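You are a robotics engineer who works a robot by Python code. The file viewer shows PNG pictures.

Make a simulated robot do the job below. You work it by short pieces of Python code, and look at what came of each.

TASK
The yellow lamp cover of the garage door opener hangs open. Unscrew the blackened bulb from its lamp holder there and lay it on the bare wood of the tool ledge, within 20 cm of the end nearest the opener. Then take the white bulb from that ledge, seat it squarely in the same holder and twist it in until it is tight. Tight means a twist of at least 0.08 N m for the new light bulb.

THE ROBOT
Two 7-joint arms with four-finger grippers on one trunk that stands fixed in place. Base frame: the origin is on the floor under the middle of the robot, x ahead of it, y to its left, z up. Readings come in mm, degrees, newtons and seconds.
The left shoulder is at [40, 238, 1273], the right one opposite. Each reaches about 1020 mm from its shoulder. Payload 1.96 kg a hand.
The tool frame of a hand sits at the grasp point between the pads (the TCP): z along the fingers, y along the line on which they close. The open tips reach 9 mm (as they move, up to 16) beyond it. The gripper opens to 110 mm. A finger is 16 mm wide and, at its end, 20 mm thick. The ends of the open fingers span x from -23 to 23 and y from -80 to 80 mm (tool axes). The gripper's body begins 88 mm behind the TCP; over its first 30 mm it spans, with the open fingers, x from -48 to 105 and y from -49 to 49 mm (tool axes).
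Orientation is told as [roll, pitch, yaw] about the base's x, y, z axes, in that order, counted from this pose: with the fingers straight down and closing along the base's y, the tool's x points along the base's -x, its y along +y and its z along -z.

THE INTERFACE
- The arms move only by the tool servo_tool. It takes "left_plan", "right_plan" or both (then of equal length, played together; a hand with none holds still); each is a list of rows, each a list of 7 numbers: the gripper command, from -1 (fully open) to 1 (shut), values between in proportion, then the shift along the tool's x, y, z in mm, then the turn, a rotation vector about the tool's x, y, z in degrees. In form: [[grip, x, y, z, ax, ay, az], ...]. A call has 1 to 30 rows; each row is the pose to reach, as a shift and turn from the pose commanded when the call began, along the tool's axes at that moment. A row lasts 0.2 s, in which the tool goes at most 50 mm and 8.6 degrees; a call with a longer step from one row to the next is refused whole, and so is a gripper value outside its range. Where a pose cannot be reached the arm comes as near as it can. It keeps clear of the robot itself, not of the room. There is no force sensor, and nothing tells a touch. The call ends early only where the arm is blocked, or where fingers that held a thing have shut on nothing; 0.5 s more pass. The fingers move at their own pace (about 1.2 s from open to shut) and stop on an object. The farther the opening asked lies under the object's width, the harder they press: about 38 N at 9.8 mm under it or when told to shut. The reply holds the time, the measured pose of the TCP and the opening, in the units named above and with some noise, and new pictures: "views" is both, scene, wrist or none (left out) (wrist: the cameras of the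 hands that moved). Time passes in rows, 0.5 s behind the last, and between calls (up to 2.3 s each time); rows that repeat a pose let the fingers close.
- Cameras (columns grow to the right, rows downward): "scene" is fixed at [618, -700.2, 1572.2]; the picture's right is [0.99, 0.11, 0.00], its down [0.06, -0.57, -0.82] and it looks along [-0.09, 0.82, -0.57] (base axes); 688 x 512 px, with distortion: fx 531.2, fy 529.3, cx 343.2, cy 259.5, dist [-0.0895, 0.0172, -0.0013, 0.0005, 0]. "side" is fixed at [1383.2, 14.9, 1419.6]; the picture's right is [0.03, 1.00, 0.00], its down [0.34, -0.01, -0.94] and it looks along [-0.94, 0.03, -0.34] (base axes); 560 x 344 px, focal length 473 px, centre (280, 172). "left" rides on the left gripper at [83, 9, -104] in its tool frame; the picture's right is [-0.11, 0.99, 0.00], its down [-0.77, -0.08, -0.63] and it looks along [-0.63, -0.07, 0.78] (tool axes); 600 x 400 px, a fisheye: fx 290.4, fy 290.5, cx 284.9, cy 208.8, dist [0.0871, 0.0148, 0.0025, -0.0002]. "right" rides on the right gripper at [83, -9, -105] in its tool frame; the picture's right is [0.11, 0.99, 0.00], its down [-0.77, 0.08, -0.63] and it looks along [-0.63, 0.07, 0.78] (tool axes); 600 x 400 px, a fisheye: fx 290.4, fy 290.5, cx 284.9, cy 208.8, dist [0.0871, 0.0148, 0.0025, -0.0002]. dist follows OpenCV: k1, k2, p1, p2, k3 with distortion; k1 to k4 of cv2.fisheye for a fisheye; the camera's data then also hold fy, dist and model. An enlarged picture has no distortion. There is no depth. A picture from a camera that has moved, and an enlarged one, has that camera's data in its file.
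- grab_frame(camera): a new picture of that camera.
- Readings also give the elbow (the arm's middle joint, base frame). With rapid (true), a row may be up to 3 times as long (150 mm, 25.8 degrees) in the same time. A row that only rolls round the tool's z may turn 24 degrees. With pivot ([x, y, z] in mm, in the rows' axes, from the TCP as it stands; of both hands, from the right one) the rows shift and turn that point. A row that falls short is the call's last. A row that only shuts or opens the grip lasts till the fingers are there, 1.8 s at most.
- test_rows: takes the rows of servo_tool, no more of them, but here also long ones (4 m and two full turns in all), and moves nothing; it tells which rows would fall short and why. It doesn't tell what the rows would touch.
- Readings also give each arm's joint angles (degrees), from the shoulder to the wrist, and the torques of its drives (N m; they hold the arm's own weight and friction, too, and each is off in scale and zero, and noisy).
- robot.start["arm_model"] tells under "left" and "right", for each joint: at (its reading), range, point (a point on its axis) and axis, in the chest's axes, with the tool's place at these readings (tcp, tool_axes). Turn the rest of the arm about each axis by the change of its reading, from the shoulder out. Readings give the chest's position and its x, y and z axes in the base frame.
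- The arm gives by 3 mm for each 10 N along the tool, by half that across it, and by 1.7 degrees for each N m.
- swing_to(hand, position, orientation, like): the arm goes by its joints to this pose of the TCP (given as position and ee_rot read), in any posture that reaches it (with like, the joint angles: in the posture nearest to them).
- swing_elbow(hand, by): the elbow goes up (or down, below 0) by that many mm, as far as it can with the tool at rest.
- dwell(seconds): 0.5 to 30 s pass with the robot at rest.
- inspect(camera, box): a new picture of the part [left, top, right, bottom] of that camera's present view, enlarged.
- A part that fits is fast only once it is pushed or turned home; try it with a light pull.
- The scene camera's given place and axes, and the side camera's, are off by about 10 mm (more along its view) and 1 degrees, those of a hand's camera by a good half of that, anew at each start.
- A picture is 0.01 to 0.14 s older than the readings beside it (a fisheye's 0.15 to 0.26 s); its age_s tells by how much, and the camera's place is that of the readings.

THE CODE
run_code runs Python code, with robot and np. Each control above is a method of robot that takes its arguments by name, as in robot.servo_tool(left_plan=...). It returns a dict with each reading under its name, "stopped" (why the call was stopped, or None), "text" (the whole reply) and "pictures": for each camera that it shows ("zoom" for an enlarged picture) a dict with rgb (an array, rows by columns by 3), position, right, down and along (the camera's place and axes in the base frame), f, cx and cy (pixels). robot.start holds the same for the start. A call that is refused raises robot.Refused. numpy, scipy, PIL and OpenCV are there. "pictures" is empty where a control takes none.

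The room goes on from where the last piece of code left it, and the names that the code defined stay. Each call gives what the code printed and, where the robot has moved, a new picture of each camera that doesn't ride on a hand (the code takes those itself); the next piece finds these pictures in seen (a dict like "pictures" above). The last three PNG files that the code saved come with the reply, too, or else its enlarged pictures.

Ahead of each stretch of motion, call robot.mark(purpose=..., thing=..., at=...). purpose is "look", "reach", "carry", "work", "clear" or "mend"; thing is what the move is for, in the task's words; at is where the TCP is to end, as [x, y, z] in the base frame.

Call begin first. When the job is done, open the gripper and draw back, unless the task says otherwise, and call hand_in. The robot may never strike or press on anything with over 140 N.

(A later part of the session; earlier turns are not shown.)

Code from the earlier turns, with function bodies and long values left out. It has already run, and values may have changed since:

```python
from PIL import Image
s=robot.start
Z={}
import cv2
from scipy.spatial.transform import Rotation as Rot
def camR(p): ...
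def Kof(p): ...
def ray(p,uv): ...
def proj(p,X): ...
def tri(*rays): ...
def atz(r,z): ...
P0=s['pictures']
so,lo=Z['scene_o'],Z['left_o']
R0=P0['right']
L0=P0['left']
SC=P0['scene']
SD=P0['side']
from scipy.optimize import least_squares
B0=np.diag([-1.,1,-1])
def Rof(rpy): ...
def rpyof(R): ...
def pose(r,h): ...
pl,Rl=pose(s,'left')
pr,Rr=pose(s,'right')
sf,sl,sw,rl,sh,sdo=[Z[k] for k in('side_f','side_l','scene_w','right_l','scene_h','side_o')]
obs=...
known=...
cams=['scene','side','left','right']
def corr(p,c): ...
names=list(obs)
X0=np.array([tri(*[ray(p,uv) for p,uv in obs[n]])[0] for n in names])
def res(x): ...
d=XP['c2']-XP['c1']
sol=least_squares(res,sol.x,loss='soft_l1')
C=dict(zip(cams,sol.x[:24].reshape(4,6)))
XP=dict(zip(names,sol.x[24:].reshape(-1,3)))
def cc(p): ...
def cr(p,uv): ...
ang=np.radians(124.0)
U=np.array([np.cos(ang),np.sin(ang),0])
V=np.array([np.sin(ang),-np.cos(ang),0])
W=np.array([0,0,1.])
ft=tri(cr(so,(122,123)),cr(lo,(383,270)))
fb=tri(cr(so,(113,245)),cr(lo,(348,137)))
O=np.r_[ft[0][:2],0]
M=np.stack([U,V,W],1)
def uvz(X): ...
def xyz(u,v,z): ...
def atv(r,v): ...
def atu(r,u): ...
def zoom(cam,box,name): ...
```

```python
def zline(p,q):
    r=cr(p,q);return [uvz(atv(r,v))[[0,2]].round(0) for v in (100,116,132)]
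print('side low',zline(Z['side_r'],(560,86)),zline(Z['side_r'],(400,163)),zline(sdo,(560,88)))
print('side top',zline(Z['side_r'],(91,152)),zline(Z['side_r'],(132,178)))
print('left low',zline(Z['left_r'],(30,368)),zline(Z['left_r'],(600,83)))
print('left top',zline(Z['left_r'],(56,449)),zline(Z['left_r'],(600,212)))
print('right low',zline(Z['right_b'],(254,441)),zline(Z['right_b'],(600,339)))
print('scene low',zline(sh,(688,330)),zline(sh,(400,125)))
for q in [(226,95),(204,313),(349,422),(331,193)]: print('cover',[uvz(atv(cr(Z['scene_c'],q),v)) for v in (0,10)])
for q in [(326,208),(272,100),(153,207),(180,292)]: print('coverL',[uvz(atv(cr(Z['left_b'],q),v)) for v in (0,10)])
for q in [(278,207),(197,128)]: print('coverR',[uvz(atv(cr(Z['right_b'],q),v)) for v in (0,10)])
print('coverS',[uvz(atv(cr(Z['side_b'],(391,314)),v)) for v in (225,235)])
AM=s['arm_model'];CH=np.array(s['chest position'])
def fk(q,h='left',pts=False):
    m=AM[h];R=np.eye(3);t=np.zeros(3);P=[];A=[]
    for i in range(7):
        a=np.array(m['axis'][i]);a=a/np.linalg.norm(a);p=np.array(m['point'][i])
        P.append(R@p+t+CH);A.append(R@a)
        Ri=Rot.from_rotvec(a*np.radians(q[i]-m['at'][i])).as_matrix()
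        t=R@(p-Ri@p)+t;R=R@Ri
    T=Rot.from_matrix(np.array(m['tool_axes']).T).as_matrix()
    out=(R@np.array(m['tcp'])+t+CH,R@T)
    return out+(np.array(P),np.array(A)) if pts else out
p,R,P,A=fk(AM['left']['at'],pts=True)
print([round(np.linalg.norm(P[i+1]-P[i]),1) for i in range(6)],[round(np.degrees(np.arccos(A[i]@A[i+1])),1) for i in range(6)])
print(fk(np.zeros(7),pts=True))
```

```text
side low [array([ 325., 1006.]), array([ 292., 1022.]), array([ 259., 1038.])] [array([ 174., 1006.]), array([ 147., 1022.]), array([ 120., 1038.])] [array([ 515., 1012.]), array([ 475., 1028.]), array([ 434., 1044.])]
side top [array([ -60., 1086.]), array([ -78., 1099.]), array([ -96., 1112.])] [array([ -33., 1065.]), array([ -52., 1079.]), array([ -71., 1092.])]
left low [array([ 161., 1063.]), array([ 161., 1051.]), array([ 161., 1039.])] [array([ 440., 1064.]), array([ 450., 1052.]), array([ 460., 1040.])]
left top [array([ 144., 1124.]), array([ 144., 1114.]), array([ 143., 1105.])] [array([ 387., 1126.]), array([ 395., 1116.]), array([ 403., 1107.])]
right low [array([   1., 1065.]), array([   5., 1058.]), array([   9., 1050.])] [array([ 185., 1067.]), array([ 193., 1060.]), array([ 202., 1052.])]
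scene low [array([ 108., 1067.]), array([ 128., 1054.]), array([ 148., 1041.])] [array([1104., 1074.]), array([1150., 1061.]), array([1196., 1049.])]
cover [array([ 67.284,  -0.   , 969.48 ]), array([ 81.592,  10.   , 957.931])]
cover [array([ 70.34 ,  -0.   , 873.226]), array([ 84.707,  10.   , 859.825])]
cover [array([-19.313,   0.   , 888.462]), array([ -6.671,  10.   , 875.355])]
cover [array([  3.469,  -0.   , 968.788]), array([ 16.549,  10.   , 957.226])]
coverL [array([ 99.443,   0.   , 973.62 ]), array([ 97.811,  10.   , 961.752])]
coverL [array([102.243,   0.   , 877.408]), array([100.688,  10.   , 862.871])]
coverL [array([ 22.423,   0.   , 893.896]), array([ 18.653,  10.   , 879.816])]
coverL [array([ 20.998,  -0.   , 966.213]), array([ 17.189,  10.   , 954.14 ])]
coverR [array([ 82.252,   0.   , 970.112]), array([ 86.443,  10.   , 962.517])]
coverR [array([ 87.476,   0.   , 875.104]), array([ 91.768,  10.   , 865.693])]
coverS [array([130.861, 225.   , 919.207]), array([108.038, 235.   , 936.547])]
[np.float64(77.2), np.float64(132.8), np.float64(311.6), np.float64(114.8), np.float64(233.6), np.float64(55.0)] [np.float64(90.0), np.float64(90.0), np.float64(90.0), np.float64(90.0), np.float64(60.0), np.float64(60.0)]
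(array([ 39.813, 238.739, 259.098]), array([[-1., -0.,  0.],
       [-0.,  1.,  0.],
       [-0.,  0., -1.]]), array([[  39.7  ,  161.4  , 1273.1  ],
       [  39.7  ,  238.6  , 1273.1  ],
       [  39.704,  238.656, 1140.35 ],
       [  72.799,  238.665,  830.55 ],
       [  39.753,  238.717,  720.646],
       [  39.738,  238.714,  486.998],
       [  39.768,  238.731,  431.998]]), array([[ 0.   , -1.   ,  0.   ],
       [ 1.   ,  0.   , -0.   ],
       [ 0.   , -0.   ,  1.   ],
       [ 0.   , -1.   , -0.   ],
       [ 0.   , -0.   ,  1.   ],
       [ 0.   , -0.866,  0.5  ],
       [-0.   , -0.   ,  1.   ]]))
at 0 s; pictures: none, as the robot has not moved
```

```python
LIM=np.array(AM['left']['range'])
def Rtool(cam_ang,pitch=0,yaw=0):
    # z along -U, camera (tool x) at cam_ang from +V toward up ; pitch>0: fingers point upward ; yaw>0: fingers turn toward +V
    a=np.radians(cam_ang);x=np.cos(a)*V+np.sin(a)*W;z=-U;R=np.stack([x,np.cross(z,x),z],1)
    Rp=Rot.from_rotvec(np.cross(-U,W)*np.radians(pitch)).as_matrix()
    Ry=Rot.from_rotvec(np.cross(-U,V)*np.radians(yaw)).as_matrix()
    return Ry@Rp@R
def ik(p,R,q0,ez=None,w=0.0):
    def f(q):
        pp,RR,P,A=fk(q,pts=True)
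        r=list(pp-p)+list(Rot.from_matrix(RR@R.T).as_rotvec()*300)
        if ez is not None: r.append((P[3][2]-ez)*0.02)
        r+=list((q-q0)*(w+1e-4))
        return r
    so_=least_squares(f,np.clip(q0,LIM[:,0]+.1,LIM[:,1]-.1),bounds=(LIM[:,0],LIM[:,1]))
    return so_.x,np.linalg.norm(so_.fun[:6])
rng=np.random.default_rng(0)
def allik(p,R,ez,n=14):
    out=[]
    for i in range(n):
        q,e=ik(p,R,rng.uniform(LIM[:,0],LIM[:,1])*0.8,ez)
        if e<1 and not any(np.abs(q-o).max()<8 for o in out): out.append(q)
    return out
for ca in(-120,-90,-10,90):
    print('cam',ca)
    for q in allik(xyz(54,210,1001),Rtool(ca),900):
        print('  ',q.round(0),uvz(fk(q,pts=True)[2][3]).round(0))
def row(p0,R0,p,R,g): return [float(g)]+[float(x) for x in R0.T@(p-p0)]+[float(x) for x in np.degrees(Rot.from_matrix(R0.T@R).as_rotvec())]
t=robot.test_rows(left_plan=[row(pl,Rl,xyz(170,-30,1010),Rtool(-90),0)]);print(t)
```

```text
cam -120
   [ 46.  18.  16.  46. 118. -95. -26.] [ 344. -130. 1006.]
   [  46.   18.   16.   46. -120.   95.   96.] [ 344. -130. 1006.]
   [  61.   41.  -73.   46. -164.  -64.  -64.] [ 455.  -69. 1109.]
cam -90
   [ 46.  18.  16.  46. 118. -95. -56.] [ 344. -130. 1006.]
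   [  46.   18.   16.   46. -120.   95.   66.] [ 344. -129. 1006.]
   [ 61.   3.  74.  46. 164. 129.  35.] [ 233. -125. 1069.]
cam -10
   [  46.   18.   16.   46. -120.   95.  -14.] [ 344. -129. 1006.]
   [  75.   41. -112.   46. -125.  -69.  172.] [ 438.  -48. 1169.]
   [  46.   18.   16.   46.  118.  -95. -136.] [ 344. -130. 1006.]
   [ 61.   3.  74.  46. 164. 129. -45.] [ 233. -125. 1069.]
cam 90
   [ 46.  18.  16.  46. 118. -95. 124.] [ 344. -130. 1006.]
   [  46.   18.   16.   46. -120.   95. -114.] [ 344. -130. 1006.]
   [  61.   41.  -73.   46. -164.  -64.   86.] [ 455.  -69. 1109.]
{'stopped': None, 'text': 'left hand would fall short: row 1 (row 1: joint 4 at its end (1 is at the shoulder); short by 279.0 mm and 70.0 degrees; another posture of the arm reaches the last pose)', 'left hand would fall short': 'row 1 (row 1: joint 4 at its end (1 is at the shoulder); short by 279.0 mm and 70.0 degrees; another posture of the arm reaches the last pose)', 'pictures': {}}
at 0 s; pictures: scene, side
```

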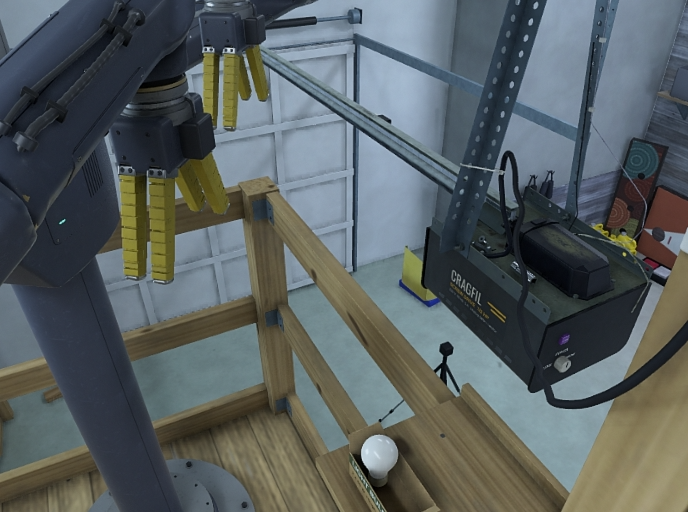

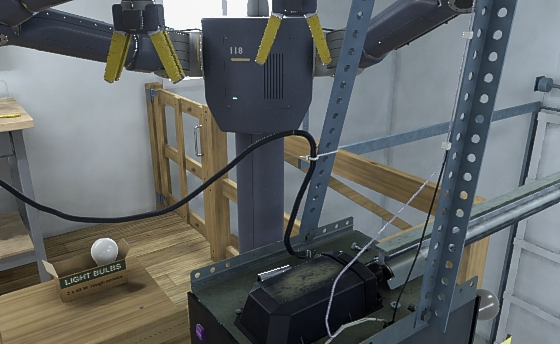

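```python
SH=np.array([39.7,238.6,1273.1])
def swivel(q):
    p,R,P,A=fk(q,pts=True);d=P[5]-SH;d/=np.linalg.norm(d)
    e=P[3]-SH;e-=d*(e@d);dn=-W+d*d[2];dn/=np.linalg.norm(dn);sd=np.cross(d,dn)
    return np.degrees(np.arctan2(e@sd,e@dn))
def iks(p,R,q0,psi):
    def f(q):
        pp,RR=fk(q)
        return list(pp-p)+list(Rot.from_matrix(RR@R.T).as_rotvec()*300)+[(swivel(q)-psi)*.3]
    so_=least_squares(f,np.clip(q0,LIM[:,0]+.1,LIM[:,1]-.1),bounds=(LIM[:,0],LIM[:,1]))
    return so_.x,np.linalg.norm(so_.fun[:6])
qs=np.array(AM['left']['at']);print('swivel now',swivel(qs))
qn=np.array([46,18,16,46,-120,95,66.])
for psi in (0,30,45,60):
    q,e=iks(xyz(54,210,1001),Rtool(-90),qn,psi);print(psi,q.round(0),e,uvz(fk(q,pts=True)[2][3]))
pA=xyz(180,10,1020);RA=Rtool(-90,0,20)
qA,e=iks(pA,RA,qn,55);print(qA,e)
for t in np.linspace(0,1,11):
    q=qs+(qA-qs)*t;p,R,P,A=fk(q,pts=True)
    print(round(t,1),'tcp',uvz(p).round(0),'cam',uvz(p+R@[105,0,-104]).round(0),'wr',uvz(P[5]).round(0),'el',uvz(P[3]).round(0),'fe',uvz(P[5]+A[4]*343).round(0))
```

```text
swivel now 90.43156284645384
0 [  46.   18.   16.   46. -120.   95.   66.] 1.914984313089131e-13 [ 344.111 -129.407 1006.105]
30 [ 46.  28. -12.  46. -85.  79.  69.] 6.327978266099951e-13 [ 402.223 -112.815 1021.129]
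45 [ 48.  32. -27.  46. -68.  73.  67.] 2.4497202699872254e-13 [ 425.48  -101.507 1038.946]
60 [ 51.  37. -43.  46. -50.  67.  63.] 1.6051729704267541e-13 [ 442.656  -89.176 1062.166]
[ -2.14   44.368  -1.946 115.604 -91.011  25.339 126.429] 5.573548975187875e-13
0.0 tcp [  99. -304. 1296.] cam [ 165. -386. 1400.] wr [  99. -304. 1524.] el [ 349.  -76. 1452.] fe [ 330.  -56. 1471.]
0.1 tcp [  63. -308. 1275.] cam [ 113. -384. 1392.] wr [  98. -259. 1495.] el [ 347.  -51. 1377.] fe [ 329.  -27. 1392.]
0.2 tcp [  32. -306. 1261.] cam [  61. -358. 1396.] wr [ 103. -213. 1457.] el [ 355.  -38. 1300.] fe [ 338.  -12. 1310.]
0.3 tcp [   8. -293. 1250.] cam [  18. -301. 1398.] wr [ 113. -169. 1411.] el [ 372.  -39. 1224.] fe [ 356.  -10. 1229.]
0.4 tcp [  -9. -266. 1239.] cam [  -5. -217. 1379.] wr [ 130. -130. 1357.] el [ 397.  -51. 1153.] fe [ 383.  -21. 1153.]
0.5 tcp [ -16. -228. 1223.] cam [  -2. -125. 1328.] wr [ 155.  -97. 1298.] el [ 429.  -75. 1089.] fe [ 418.  -44. 1085.]
0.6 tcp [  -9. -179. 1197.] cam [  28.  -45. 1247.] wr [ 188.  -72. 1236.] el [ 468. -108. 1036.] fe [ 460.  -77. 1026.]
0.7 tcp [  13. -125. 1161.] cam [  82.    5. 1148.] wr [ 230.  -57. 1173.] el [ 511. -148.  995.] fe [ 507. -118.  981.]
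0.8 tcp [  52.  -73. 1116.] cam [ 147.   19. 1051.] wr [ 279.  -52. 1115.] el [ 557. -193.  968.] fe [ 558. -165.  950.]
0.9 tcp [ 108.  -26. 1067.] cam [215.   4. 970.] wr [ 334.  -56. 1063.] el [ 605. -241.  954.] fe [ 610. -215.  934.]
1.0 tcp [ 180.   10. 1020.] cam [278. -26. 915.] wr [ 394.  -68. 1020.] el [ 652. -288.  955.] fe [ 661. -265.  933.]
at 0 s; pictures: none, as the robot has not moved
```

```python
pA=xyz(150,0,1020);RA=Rtool(-90,0,0)
qA,e=iks(pA,RA,qn,68);print(qA,e,pA,rpyof(RA))
for t in np.linspace(0,1,11):
    q=qs+(qA-qs)*t;p,R,P,A=fk(q,pts=True)
    print(round(t,1),'tcp',uvz(p).round(0),'cam',uvz(p+R@[105,0,-104]).round(0),'wr',uvz(P[5]).round(0),'el',uvz(P[3]).round(0),'fe',uvz(P[5]+A[4]*343).round(0))
print('tie',[ (uvz(t[0]),t[1]) for t in [tri(cr(SC,(502,172)),cr(SD,(313,158)))]])
for q in [(508,0),(545,0),(441,250)]: print('hanger',uvz(atv(cr(SC,q),0)),uvz(atv(cr(SC,q),-35)))
for q in [(352,0),(374,0)]: print('hangerS',uvz(atv(cr(SD,q),0)),uvz(atv(cr(SD,q),35)))
# cord: side polyline vs right polyline
cs=np.array([(740,330),(640,365),(520,455),(420,525),(260,549),(150,535),(60,495),(0,458)])/2.5
crr=np.array([(405,735),(440,705),(520,676),(600,658),(660,663),(720,685),(758,700)])/2
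dense=np.concatenate([np.linspace(a,b,20) for a,b in zip(crr[:-1],crr[1:])])
for q in cs:
    best=min((tri(cr(SD,q),cr(R0,d)) for d in dense),key=lambda t:t[1][0]);print('cord',uvz(best[0]).round(0),best[1])
for q in [(170,422),(232,475),(83,465)]: print('post',uvz(atz(cr(rl,q),920)))
```

```text
solution.py:74: UserWarning: Gimbal lock detected. Setting third angle to zero since it is not possible to uniquely determine all angles.
[ 12.218  54.563 -20.702 103.98  -49.578  38.046  86.134] 3.166176089364835e-13 [ 580.33   292.039 1020.   ] [-56. -90.   0.]
0.0 tcp [  99. -304. 1296.] cam [ 165. -386. 1400.] wr [  99. -304. 1524.] el [ 349.  -76. 1452.] fe [ 330.  -56. 1471.]
0.1 tcp [  79. -307. 1278.] cam [ 124. -377. 1400.] wr [  97. -250. 1498.] el [ 356.  -52. 1385.] fe [ 339.  -28. 1399.]
0.2 tcp [  61. -304. 1264.] cam [  80. -348. 1404.] wr [ 101. -197. 1461.] el [ 371.  -38. 1317.] fe [ 355.  -11. 1327.]
0.3 tcp [  45. -293. 1253.] cam [  41. -293. 1401.] wr [ 110. -147. 1416.] el [ 392.  -35. 1251.] fe [ 379.   -5. 1257.]
0.4 tcp [  34. -271. 1241.] cam [  14. -217. 1378.] wr [ 126. -101. 1362.] el [ 420.  -42. 1191.] fe [ 409.  -11. 1191.]
0.5 tcp [  27. -238. 1225.] cam [   6. -133. 1327.] wr [ 150.  -63. 1303.] el [ 453.  -58. 1137.] fe [ 445.  -26. 1133.]
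0.6 tcp [  28. -196. 1202.] cam [  22.  -56. 1251.] wr [ 182.  -32. 1241.] el [ 490.  -81. 1092.] fe [ 486.  -50. 1083.]
0.7 tcp [  39. -147. 1169.] cam [  62.   -1. 1157.] wr [ 222.  -11. 1179.] el [ 530. -110. 1058.] fe [ 530.  -79. 1045.]
0.8 tcp [  62.  -95. 1126.] cam [ 119.   24. 1061.] wr [ 269.    1. 1120.] el [ 571. -142. 1034.] fe [ 576. -113. 1018.]
0.9 tcp [  99.  -45. 1075.] cam [187.  22. 977.] wr [ 321.    4. 1066.] el [ 613. -175. 1021.] fe [ 622. -149. 1004.]
1.0 tcp [ 150.    0. 1020.] cam [254.   0. 915.] wr [ 378.    0. 1020.] el [ 653. -208. 1020.] fe [ 666. -185. 1001.]
tie [(array([-126.245,   34.949, 1211.728]), [0.3, 0.3])]
hanger [-120.256    0.    1460.389] [-157.704  -35.    1467.749]
hanger [-182.823   -0.    1469.737] [-216.058  -35.    1476.467]
hanger [ -45.988   -0.    1027.659] [ -88.438  -35.    1064.16 ]
hangerS [ -33.918    0.    1416.673] [ -67.392   35.    1416.637]
hangerS [   9.583    0.    1416.728] [ -26.867   35.    1416.688]
cord [-202.   -9. 1210.] [75.2, 75.2]
cord [-214.  -50. 1202.] [46.2, 46.2]
cord [-252.  -48. 1177.] [5.1, 5.1]
cord [-302.  -65. 1143.] [0.6, 0.6]
cord [-374. -120. 1126.] [0.6, 0.6]
cord [-424. -149. 1138.] [0.1, 0.1]
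cord [-461. -180. 1160.] [0.2, 0.2]
cord [-484. -199. 1181.] [0.2, 0.2]
post [-518.263 -185.66   920.   ]
post [-519.105 -104.731  920.   ]
post [-613.586 -186.638  920.   ]
at 0 s; pictures: none, as the robot has not moved
```

```python
import warnings;warnings.filterwarnings('ignore')
LOG=[]
def st(r):
    global last
    last=r;LOG.append({k:v for k,v in r.items() if k!='pictures'})
    p,R=pose(r,'left');q=np.array(r['left_joint angles'])
    print('t',r['time'],'stop',r['stopped'],'uvz',uvz(p).round(1),'z',(M.T@R[:,2]).round(3),'x',(M.T@R[:,0]).round(3),'open',r['left_opening'])
    print('  q',q,'psi',round(swivel(q),1),'elbow',uvz(r['left_elbow']).round(0),'tau',r['left_joint torques'])
    return p,R
def shot(cam,name,k=2):
    p=robot.grab_frame(camera=cam)['pictures'][cam];p['cam']=cam;Z[name]=p
    Image.fromarray(p['rgb']).resize((p['rgb'].shape[1]*k,p['rgb'].shape[0]*k),Image.LANCZOS).save(name+'.png');return p
robot.mark(purpose='reach',thing='blackened bulb',at=[float(x) for x in xyz(54,210,1001)])
r=robot.swing_to(hand='left',position=pA.tolist(),orientation=rpyof(RA).tolist(),like=qA.tolist())
st(r);print(r['text'])
pc,Rc=pA.copy(),RA.copy()
shot('left','LA');shot('right','RA');
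```

```text
t 5.5 stop None uvz [ 150.8    0.2 1020. ] z [-1.    -0.003 -0.002] x [ 0.002  0.    -1.   ] open 110.3
  q [ 12.8  55.4 -22.  103.9 -47.6  37.6  84.9] psi 69.2 elbow [ 652. -206. 1025.] tau [15.27, 17.05, 12.61, 6.19, 0.84, 0.08, -0.04]
time: 5.5
left_position: [580.1, 292.8, 1020.0]
left_ee_rot: [9.3, -89.9, -65.5]
left_opening: 110.3
left_joint angles: [12.8, 55.4, -22.0, 103.9, -47.6, 37.6, 84.9]
left_joint torques: [15.27, 17.05, 12.61, 6.19, 0.84, 0.08, -0.04]
left_elbow: [128.5, 592.9, 1024.7]
right_position: [381.4, -233.8, 1264.0]
right_ee_rot: [0.0, 0.1, -5.4]
right_opening: 110.1
right_joint angles: [108.8, 49.9, -72.3, 129.5, -108.9, 134.0, -138.4]
right_joint torques: [19.52, -4.28, 9.63, -3.66, 0.14, 0.13, -0.12]
right_elbow: [329.6, -554.6, 1385.0]
chest position: [-0.3, 0.3, 1273.1]
chest axes: [[1.0, 0.0, 0.0], [0.0, 1.0, 0.0], [0.0, 0.0, 1.0]]
at 6 s; pictures: scene, side, LA.png, RA.png
```

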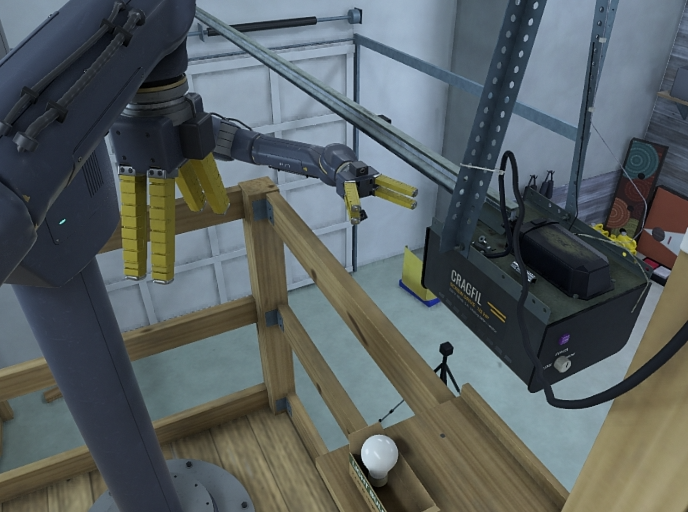

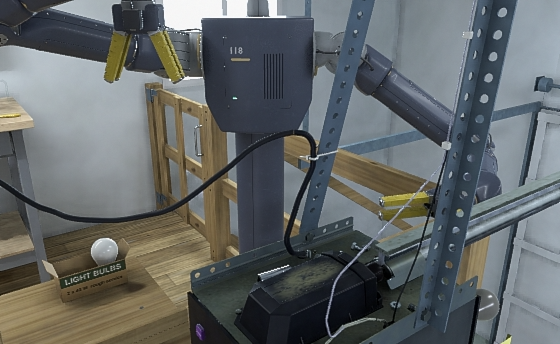

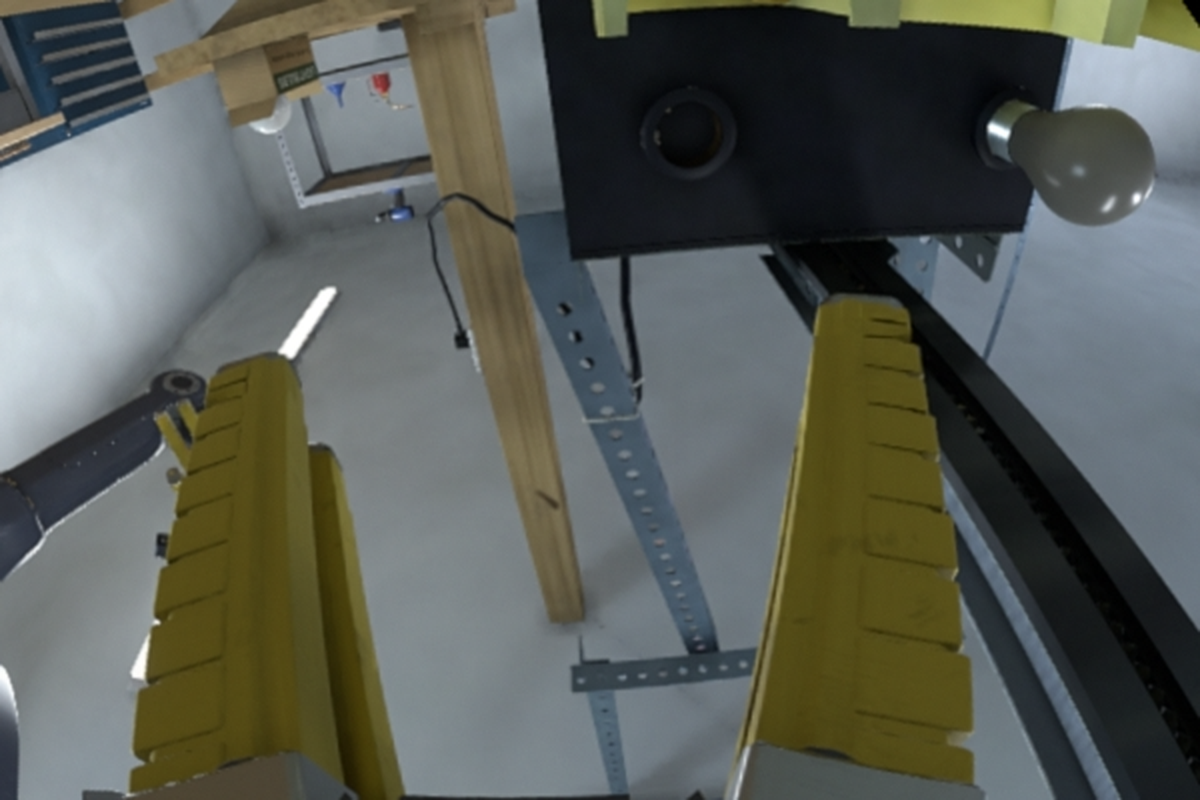

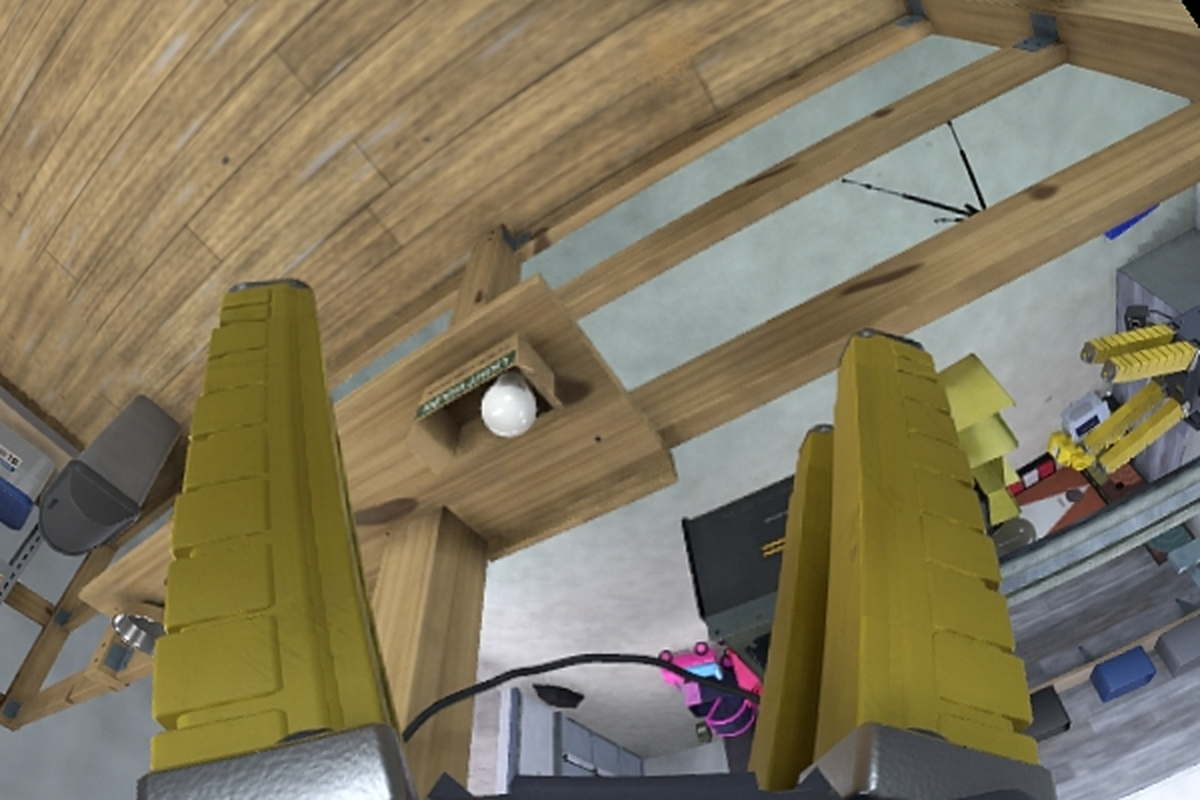

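```python
def bright(name,g=0.55):
    Image.fromarray((255*(Z[name]['rgb']/255.)**g).astype(np.uint8)).save(name+'.png')
zoom('left',[450,0,595,145],'LA_b');bright('LA_b')
zoom('left',[260,0,410,150],'LA_s');bright('LA_s')
zoom('scene',[270,120,430,240],'SA_h');bright('SA_h',.7)
```

```text
at 6 s; pictures: LA_b.png, LA_s.png, SA_h.png
```

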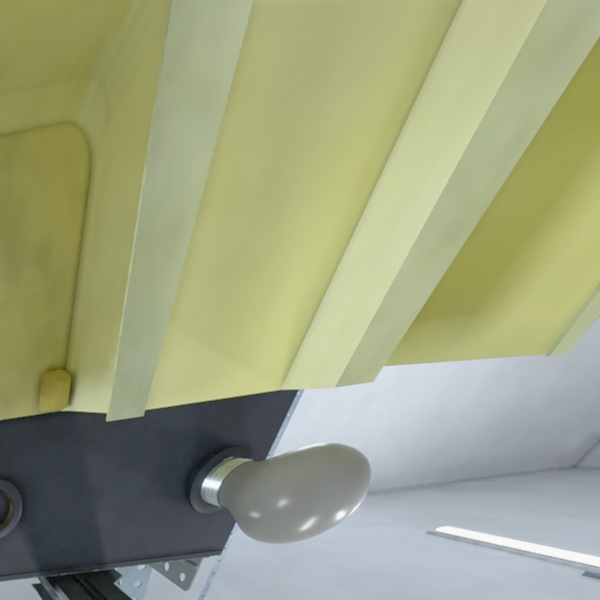

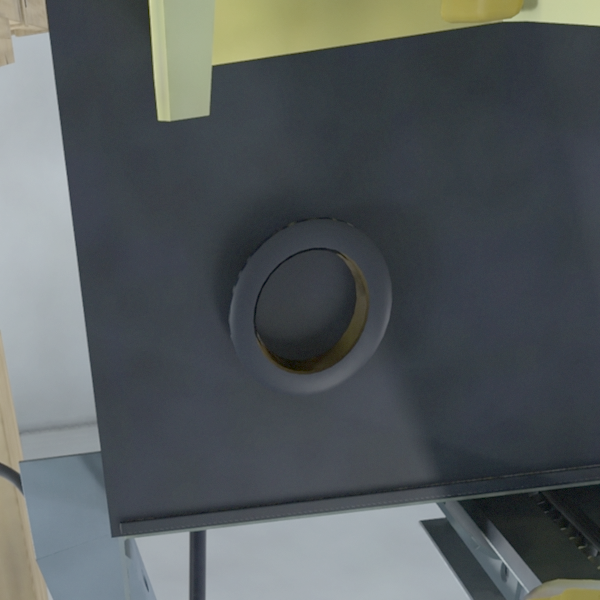

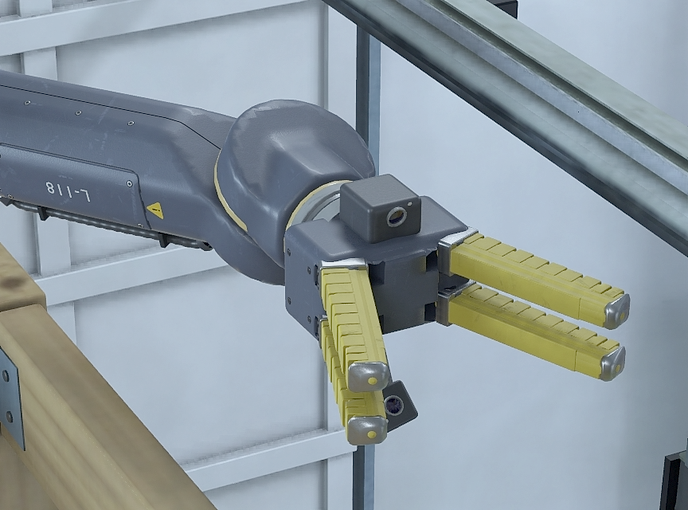

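```python
zoom('right',[480,145,600,285],'RA_h');
zoom('side',[370,150,520,250],'DA_h');
zoom('left',[430,130,600,400],'LA_r');bright('LA_r')
```

```text
at 6 s; pictures: RA_h.png, DA_h.png, LA_r.png
```

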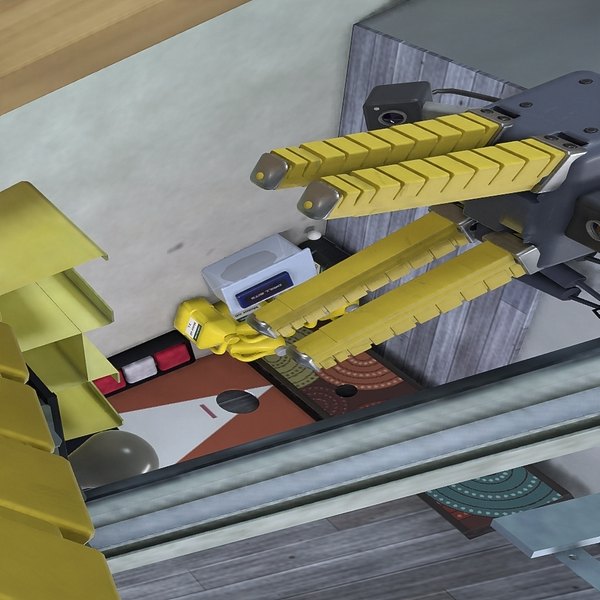

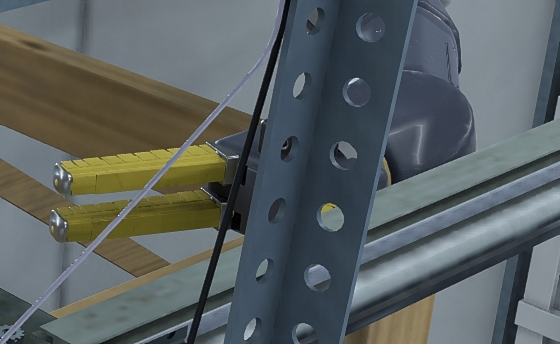

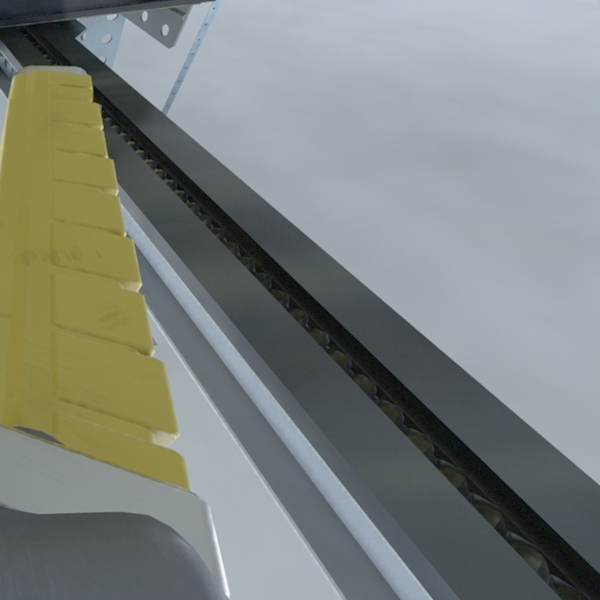

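```python
from scipy.ndimage import map_coordinates,gaussian_filter
def corr(p,c):
    q=dict(p);Rc_=camR(p);R=Rc_@Rot.from_rotvec(np.radians(c[3:])).as_matrix()
    q['position']=p['position']+Rc_@c[:3];q['right'],q['down'],q['along']=R.T
    return q
def rays_cam(p,uvs): return np.array([camR(p).T@ray(p,q)[1] for q in uvs])
def cone(p,uvs):
    D=rays_cam(p,uvs);n=np.linalg.lstsq(D,np.ones(len(D)),rcond=None)[0];k=np.linalg.norm(n)
    return n/k,np.arccos(1/k)
def sphere(p,uvs,mask=None,wid=4,name=None,it=3):
    # refine a sphere outline; returns centre pixel and angular radius
    im=gaussian_filter(p['rgb'].astype(float),(.7,.7,0));n,a=cone(p,uvs)
    D0=rays_cam(p,uvs)
    for _ in range(it):
        e1=np.cross(n,[0,1,0]);e1/=np.linalg.norm(e1);e2=np.cross(n,e1)
        t0=np.unwrap(np.arctan2(D0@e2,D0@e1));ts=np.linspace(t0[0],t0[-1],60)
        f=lambda aa:proj(p,p['position']+100*((np.cos(aa)*n+np.sin(aa)*(np.outer(np.cos(ts),e1)+np.outer(np.sin(ts),e2)))@camR(p).T))
        A_=f(a);N=f(a*1.01)-A_;N/=np.linalg.norm(N,axis=1)[:,None];ss=np.arange(-wid,wid+.01,.25);E=[]
        for x,nn in zip(A_,N):
            pts=x+np.outer(ss,nn);v=np.stack([map_coordinates(im[...,c],[pts[:,1],pts[:,0]],order=1,mode='nearest') for c in range(3)],1)
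            g=np.linalg.norm(v[4:]-v[:-4],axis=1);E.append(pts[2+g.argmax()])
        E=np.array(E);keep=np.ones(len(E),bool)
        for _2 in range(4):
            n,a=cone(p,E[keep]);rr=(np.arccos(np.clip(rays_cam(p,E)@n,-1,1))-a)*p['f'];keep=np.abs(rr)<max(.4,2*rr[keep].std())
    if name:
        I=cv2.resize(p['rgb'],None,fx=2,fy=2)
        for e,k in zip(E,keep): cv2.circle(I,(int(e[0]*2+.5),int(e[1]*2+.5)),1,(255,0,0) if k else (0,0,255),-1)
        Image.fromarray(I).save(name)
    return proj(p,p['position']+100*camR(p)@n)[0],a,keep.sum(),rr[keep].std()
sp={}
sp['LA']=(Z['LA_b'],)+sphere(Z['LA_b'],[(315,445),(335,443),(360,452),(371,472),(362,500),(340,522),(310,536),(285,542)])
sp['side']=(Z['side_b'],)+sphere(Z['side_b'],[(285,153),(320,160),(345,185),(353,215),(340,247),(303,264)])
sp['right']=(Z['right_b'],)+sphere(Z['right_b'],[(272,380),(290,378),(310,383),(324,395),(330,412)])
wsp={}
wsp['scene']=(sw,)+sphere(sw,[(240,303),(234,270),(255,224),(302,205),(350,225),(370,272),(365,302)])
wsp['side']=(sl,)+sphere(sl,[(220,135),(217,120),(228,98),(250,90),(273,99),(282,120),(280,133)])
wsp['right']=(rl,)+sphere(rl,[(224,272),(228,304),(262,323),(292,308),(300,280),(285,253)])
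for k,v in list(sp.items())+list(wsp.items()): print(k,v[1:])
obs['ob']=[(v[0],v[1]) for v in sp.values()];obs['wb']=[(v[0],v[1]) for v in wsp.values()]
obs['fh']=[(Z['LA_r'],(165,29)),(Z['side_b'],(256,137))]
obs['fh2']=[(Z['LA_r'],(145,16)),(Z['side_b'],(217,161))]
obs['lip1']=[(Z['LA_s'],(209,116)),(Z['scene_c'],(238,93)),(Z['RA_h'],(107,259))]
obs['lip1a']=[(Z['LA_s'],(171,121)),(Z['scene_c'],(224,94))]
obs['lip2']=[(Z['LA_b'],(144,417)),(Z['RA_h'],(113,322))]
obs['lip3']=[(Z['LA_b'],(374,382)),(Z['RA_h'],(120,382))]
obs['lip4']=[(Z['LA_b'],(565,352)),(Z['RA_h'],(122,425)),(Z['side_b'],(392,315))]
obs['lip4a']=[(Z['LA_b'],(548,355)),(Z['side_b'],(381,309))]
obs['ftf']=[(Z['LA_b'],(222,554)),(Z['side_b'],(289,179))]
pLA,RLA=pose(last,'left')
dots=[(Z['SA_h'],(372,381),-1,-1),(Z['SA_h'],(372,435),1,-1),(Z['SA_h'],(620,313),-1,1),(Z['SA_h'],(616,366),1,1),(Z['RA_h'],(261,176),1,-1),(Z['RA_h'],(309,205),-1,-1),(Z['DA_h'],(57,182),-1,-1),(Z['DA_h'],(54,227),1,-1)]
dots=[d+(pLA,RLA) for d in dots]
def BA(verbose=True):
    global C,XP,names,RAD,DOT
    names=list(obs)
    X0=np.array([tri(*[ray(p,uv) for p,uv in obs[n]])[0] for n in names]);lab=[]
    def res(x,L=None):
        C=dict(zip(cams,x[:24].reshape(4,6)));dt=x[24:27];rad=x[27];X=x[28:].reshape(-1,3);r=[];ch={}
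        def cp(p):
            if id(p) not in ch: ch[id(p)]=corr(p,C[p['cam']])
            return ch[id(p)]
        def ang(p,uv,Xi,mm):
            q=cp(p);key=(id(p),tuple(uv))
            if key not in RC: RC[key]=rays_cam(p,[uv])[0]
            d=camR(q)@RC[key];e=Xi-q['position'];n=np.linalg.norm(e)
            return (e/n-d)*n/np.hypot(mm,n*0.0009)
        def add(l,v):
            r.extend(np.atleast_1d(v))
            if L is not None: L.append((l,round(float(np.linalg.norm(v)),1)))
        for n,Xi in zip(names,X):
            for p,uv in obs[n]: add(n+p['cam'],ang(p,uv,Xi,.4))
        for p,uv,Xi in known: add('known',ang(p,uv,Xi,4))
        for p,uv,a,b,pp,RR in dots: add('dot'+p['cam'],ang(p,uv,pp+RR@(dt*[a,b,1]),.5))
        add('dt',(dt-[15,67,6])/2)
        for S,n in((sp,'ob'),(wsp,'wb')):
            for k,v in S.items(): add('rad'+n+k,(np.linalg.norm(X[names.index(n)]-cp(v[0])['position'])*np.sin(v[2])-rad)/.25)
        for c in cams:
            k=1 if c in('scene','side') else .55
            add('prior'+c,np.r_[C[c][:3]/(7*k),C[c][3:]/(.6*k)])
        hz=X[:7,2];add('lev',(hz-hz.mean())/.5)
        return np.array(r)
    RC={}
    sol=least_squares(res,np.r_[np.zeros(24),15,67,6,24,X0.ravel()],loss='soft_l1',f_scale=1.5)
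    C=dict(zip(cams,sol.x[:24].reshape(4,6)));XP=dict(zip(names,sol.x[28:].reshape(-1,3)));RAD=sol.x[27];DOT=sol.x[24:27]
    L=[];res(sol.x,L);print(C,DOT,RAD,[l for l in L if l[1]>1.5])
    if verbose:
        for n in names: print(n,uvz(XP[n]).round(1))
BA()
```

```text
LA (array([296.147, 496.3  ]), np.float64(0.08302333456530156), np.int64(45), np.float64(0.14342919308737934))
side (array([293.701, 207.74 ]), np.float64(0.028954737482513628), np.int64(51), np.float64(0.3285041823764451))
right (array([287.826, 408.361]), np.float64(0.030864497548054867), np.int64(50), np.float64(0.1197039032827248))
scene (array([301.758, 277.455]), np.float64(0.03312379391504662), np.int64(56), np.float64(0.19080781614557535))
side (array([249.46 , 120.842]), np.float64(0.02336348003161181), np.int64(58), np.float64(0.18771485045325673))
right (array([261.667, 283.772]), np.float64(0.046963242151878866), np.int64(54), np.float64(0.18642634200629088))
{'scene': array([-8.301, -7.572, 10.308, -0.336, -0.481,  0.117]), 'side': array([-0.218,  5.115, -1.303,  0.09 ,  0.421,  0.139]), 'left': array([ 2.588, -1.543, -1.461, -0.258,  0.158,  0.278]), 'right': array([-1.128,  6.608,  1.393,  0.113,  0.3  ,  0.811])} [14.898 71.139  9.387] 23.32649546892 [('h8scene', 1.6), ('wbscene', 1.8), ('wbright', 1.7), ('c1scene', 2.5), ('bx1scene', 5.5), ('bx1right', 2.1), ('known', 1.6), ('dt', 2.7), ('radobside', 2.0), ('radobright', 11.6), ('radwbscene', 1.7), ('radwbside', 5.4), ('priorscene', 2.4), ('priorright', 3.2)]
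h1 [-296.6    2.6 1067.6]
h2 [-274.6    2.3 1067.7]
h3 [-249.7    2.5 1067.6]
h4 [-205.2    2.6 1067.7]
h6 [ -71.6    3.2 1067.6]
h7 [ -46.4    3.6 1067.6]
h8 [ -22.6    3.9 1067.9]
nail [-320.9 -178.9  918.9]
wb [-339.5 -299.6  981.7]
c1 [-264.9 -360.8  913.3]
c2 [-272.   -99.5  942.5]
btn [-316.5   41.2 1008.8]
ob [ 61.1 209.9 990.6]
bx1 [-307.1 -330.6  959.6]
bx2 [-427.1 -273.1  969.1]
fh [ -25.8  235.8 1073.3]
fh2 [ -50.2  236.3 1073. ]
lip1 [ 94.5  25.6 945.3]
lip1a [ 94.1  20.3 945.5]
lip2 [ 93.9  98.8 945. ]
lip3 [ 94.1 181.1 943.9]
lip4 [ 92.  246.  942.9]
lip4a [ 92.1 240.6 943. ]
ftf [   3.5  236.1 1043.3]
at 6 s; pictures: none, as the robot has not moved
```

```python
def nrm(a,b): 
    n=U+np.tan(np.radians(a))*V+np.tan(np.radians(b))*W;return n/np.linalg.norm(n)
def circres(c,n,r,rays_):
    out=[]
    for o,d in rays_:
        X=o+d*((c-o)@n)/(d@n);e=X-c;k=np.linalg.norm(e);e/=k;t=np.cross(n,e);m=np.cross(t,d);m/=np.linalg.norm(m)
        out.append((k-r)*abs(e@m))
    return out
ri=[cr(Z['LA_s'],q) for q in [(318,248),(350,258),(369,295),(345,357),(305,374),(266,355),(254,320),(275,271)]]+[cr(Z['left_b'],q) for q in [(227,371),(255,418),(248,390),(234,400)]]
f=least_squares(lambda x:circres(xyz(*x[:3]),nrm(*x[3:5]),x[5],ri),[10,60,990,0,0,14]);print('empty',f.x,f.fun.round(1))
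print('near top',uvz(atu(cr(Z['LA_s'],(112,537)),3)),uvz(atu(cr(Z['LA_s'],(47,0)),3)))
print(tri(cr(Z['LA_s'],(112,537)),cr(so,(121,123)),cr(lo,(383,270))))
ro=[cr(Z['LA_s'],q) for q in [(320,219),(392,290),(305,393),(230,325),(365,232),(250,262),(250,375),(365,360)]]
f2=least_squares(lambda x:circres(xyz(f.x[0],*x[:2]),nrm(0,0),x[2],ro),[60,990,20]);print('empty outer',f2.x,f2.fun.round(1))
rf=[cr(Z['LA_b'],q) for q in [(250,454),(237,446),(215,452),(198,472),(190,497),(197,511),(215,511)]]
f3=least_squares(lambda x:circres(xyz(f.x[0],*x[:2]),nrm(0,0),x[2],rf),[200,990,20]);print('far outer',f3.x,f3.fun.round(1))
zoom('left',[485,38,535,92],'LA_b2');bright('LA_b2')
zoom('left',[485,38,585,118],'LA_b3');bright('LA_b3')
zoom('left',[312,35,378,100],'LA_s2');bright('LA_s2')
```

```text
empty [ 11.953  56.064 991.93    3.477   7.28   14.081] [ 0.3 -0.1 -0.3  0.3  0.2 -0.3  0.1  0.2 -0.2 -0.1  0.1  0.1]
near top [   3.       1.381 1047.282] [  3.      0.486 927.637]
(array([ 665.664,  167.803, 1049.334]), [0.4, 0.9, 1.2])
empty outer [ 55.575 991.21   19.206] [-0.1  0.2 -0.2  0.2  0.3 -0.4  0.4 -0.3]
far outer [204.148 989.292  18.683] [-0.8  0.   1.3 -0.4 -0.9  0.1  0.6]
at 6 s; pictures: LA_b2.png, LA_b3.png, LA_s2.png
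```

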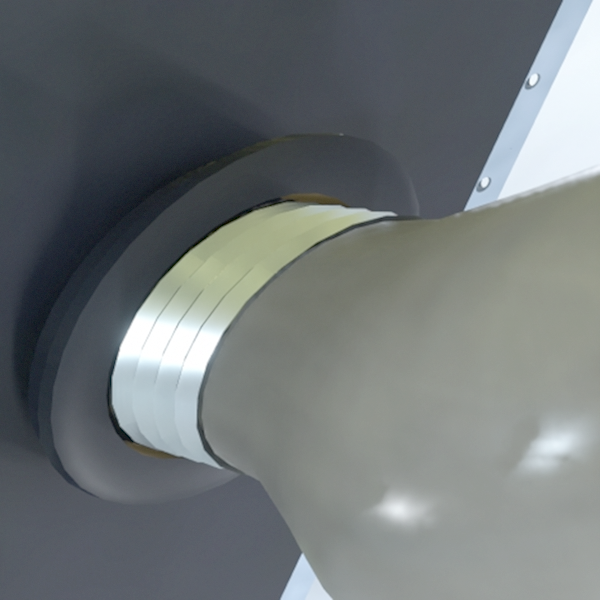

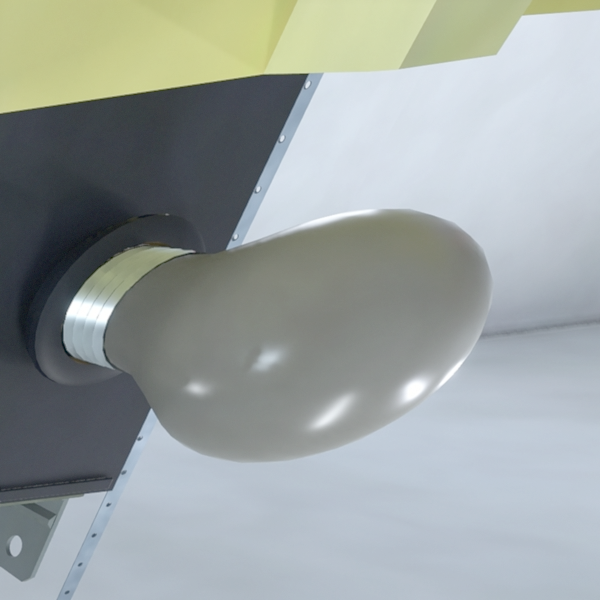

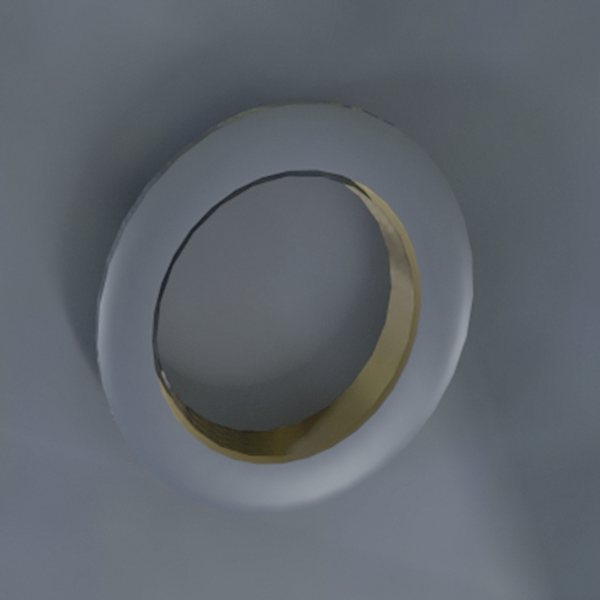

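```python
def overlay(p,polys,name,g=.7,k=2):
    I=cv2.resize((255*(p['rgb']/255.)**g).astype(np.uint8),None,fx=k,fy=k,interpolation=cv2.INTER_CUBIC)
    for pts,col in polys:
        uv=proj(cc(p),pts)*k+(k-1)/2
        if len(uv)==1: cv2.circle(I,tuple(uv[0].round().astype(int)),3,col,-1)
        else: cv2.polylines(I,[(uv*8).round().astype(np.int32)],False,col,1,cv2.LINE_AA,3)
    Image.fromarray(I).save(name)
def circ(c,n,r):
    e1=np.cross(n,[.1,.2,1]);e1/=np.linalg.norm(e1);e2=np.cross(n,e1);t=np.linspace(0,2*np.pi,60)
    return c+r*(np.outer(np.cos(t),e1)+np.outer(np.sin(t),e2))
q=np.array(last['left_joint angles']);p,R,P,A=fk(q,pts=True);print(uvz(p),uvz(P[5]),M.T@A[4],M.T@A[5])
po=[(np.array([P[5]+A[4]*343,P[5],p]),(255,0,0)),(np.array([P[5],P[5]+A[5]*60]),(0,255,255))]+[(circ(P[5]+A[4]*d,A[4],50),(0,255,0)) for d in(0,50,100,150,200,250,300)]
overlay(zoom('scene',[205,105,385,215],'SA_f'),po,'ov1.png')
overlay(zoom('side',[420,110,530,215],'DA_f'),po,'ov2.png')
for q_ in [(600,483),(165,114)]: print('rail far low',zline(Z['LA_r'],q_))
for q_ in [(462,600),(125,190)]: print('rail near low',zline(Z['LA_r'],q_))
for q_ in [(580,585),(125,127)]: print('rail slot',zline(Z['LA_r'],q_))
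```

```text
[ 150.453   -0.078 1020.057] [ 378.352    0.728 1020.343] [ 0.846 -0.532 -0.04 ] [ 0.502 -0.077 -0.862]
rail far low [array([ 241., 1009.]), array([ 238., 1022.]), array([ 236., 1036.])]
rail far low [array([ 157., 1010.]), array([ 139., 1023.]), array([ 121., 1036.])]
rail near low [array([ 248., 1040.]), array([ 247., 1059.]), array([ 246., 1077.])]
rail near low [array([ 156., 1040.]), array([ 138., 1059.]), array([ 120., 1078.])]
rail slot [array([ 248., 1022.]), array([ 247., 1038.]), array([ 246., 1053.])]
rail slot [array([ 145., 1022.]), array([ 125., 1038.]), array([ 105., 1054.])]
at 6 s; pictures: ov1.png, DA_f.png, ov2.png
```

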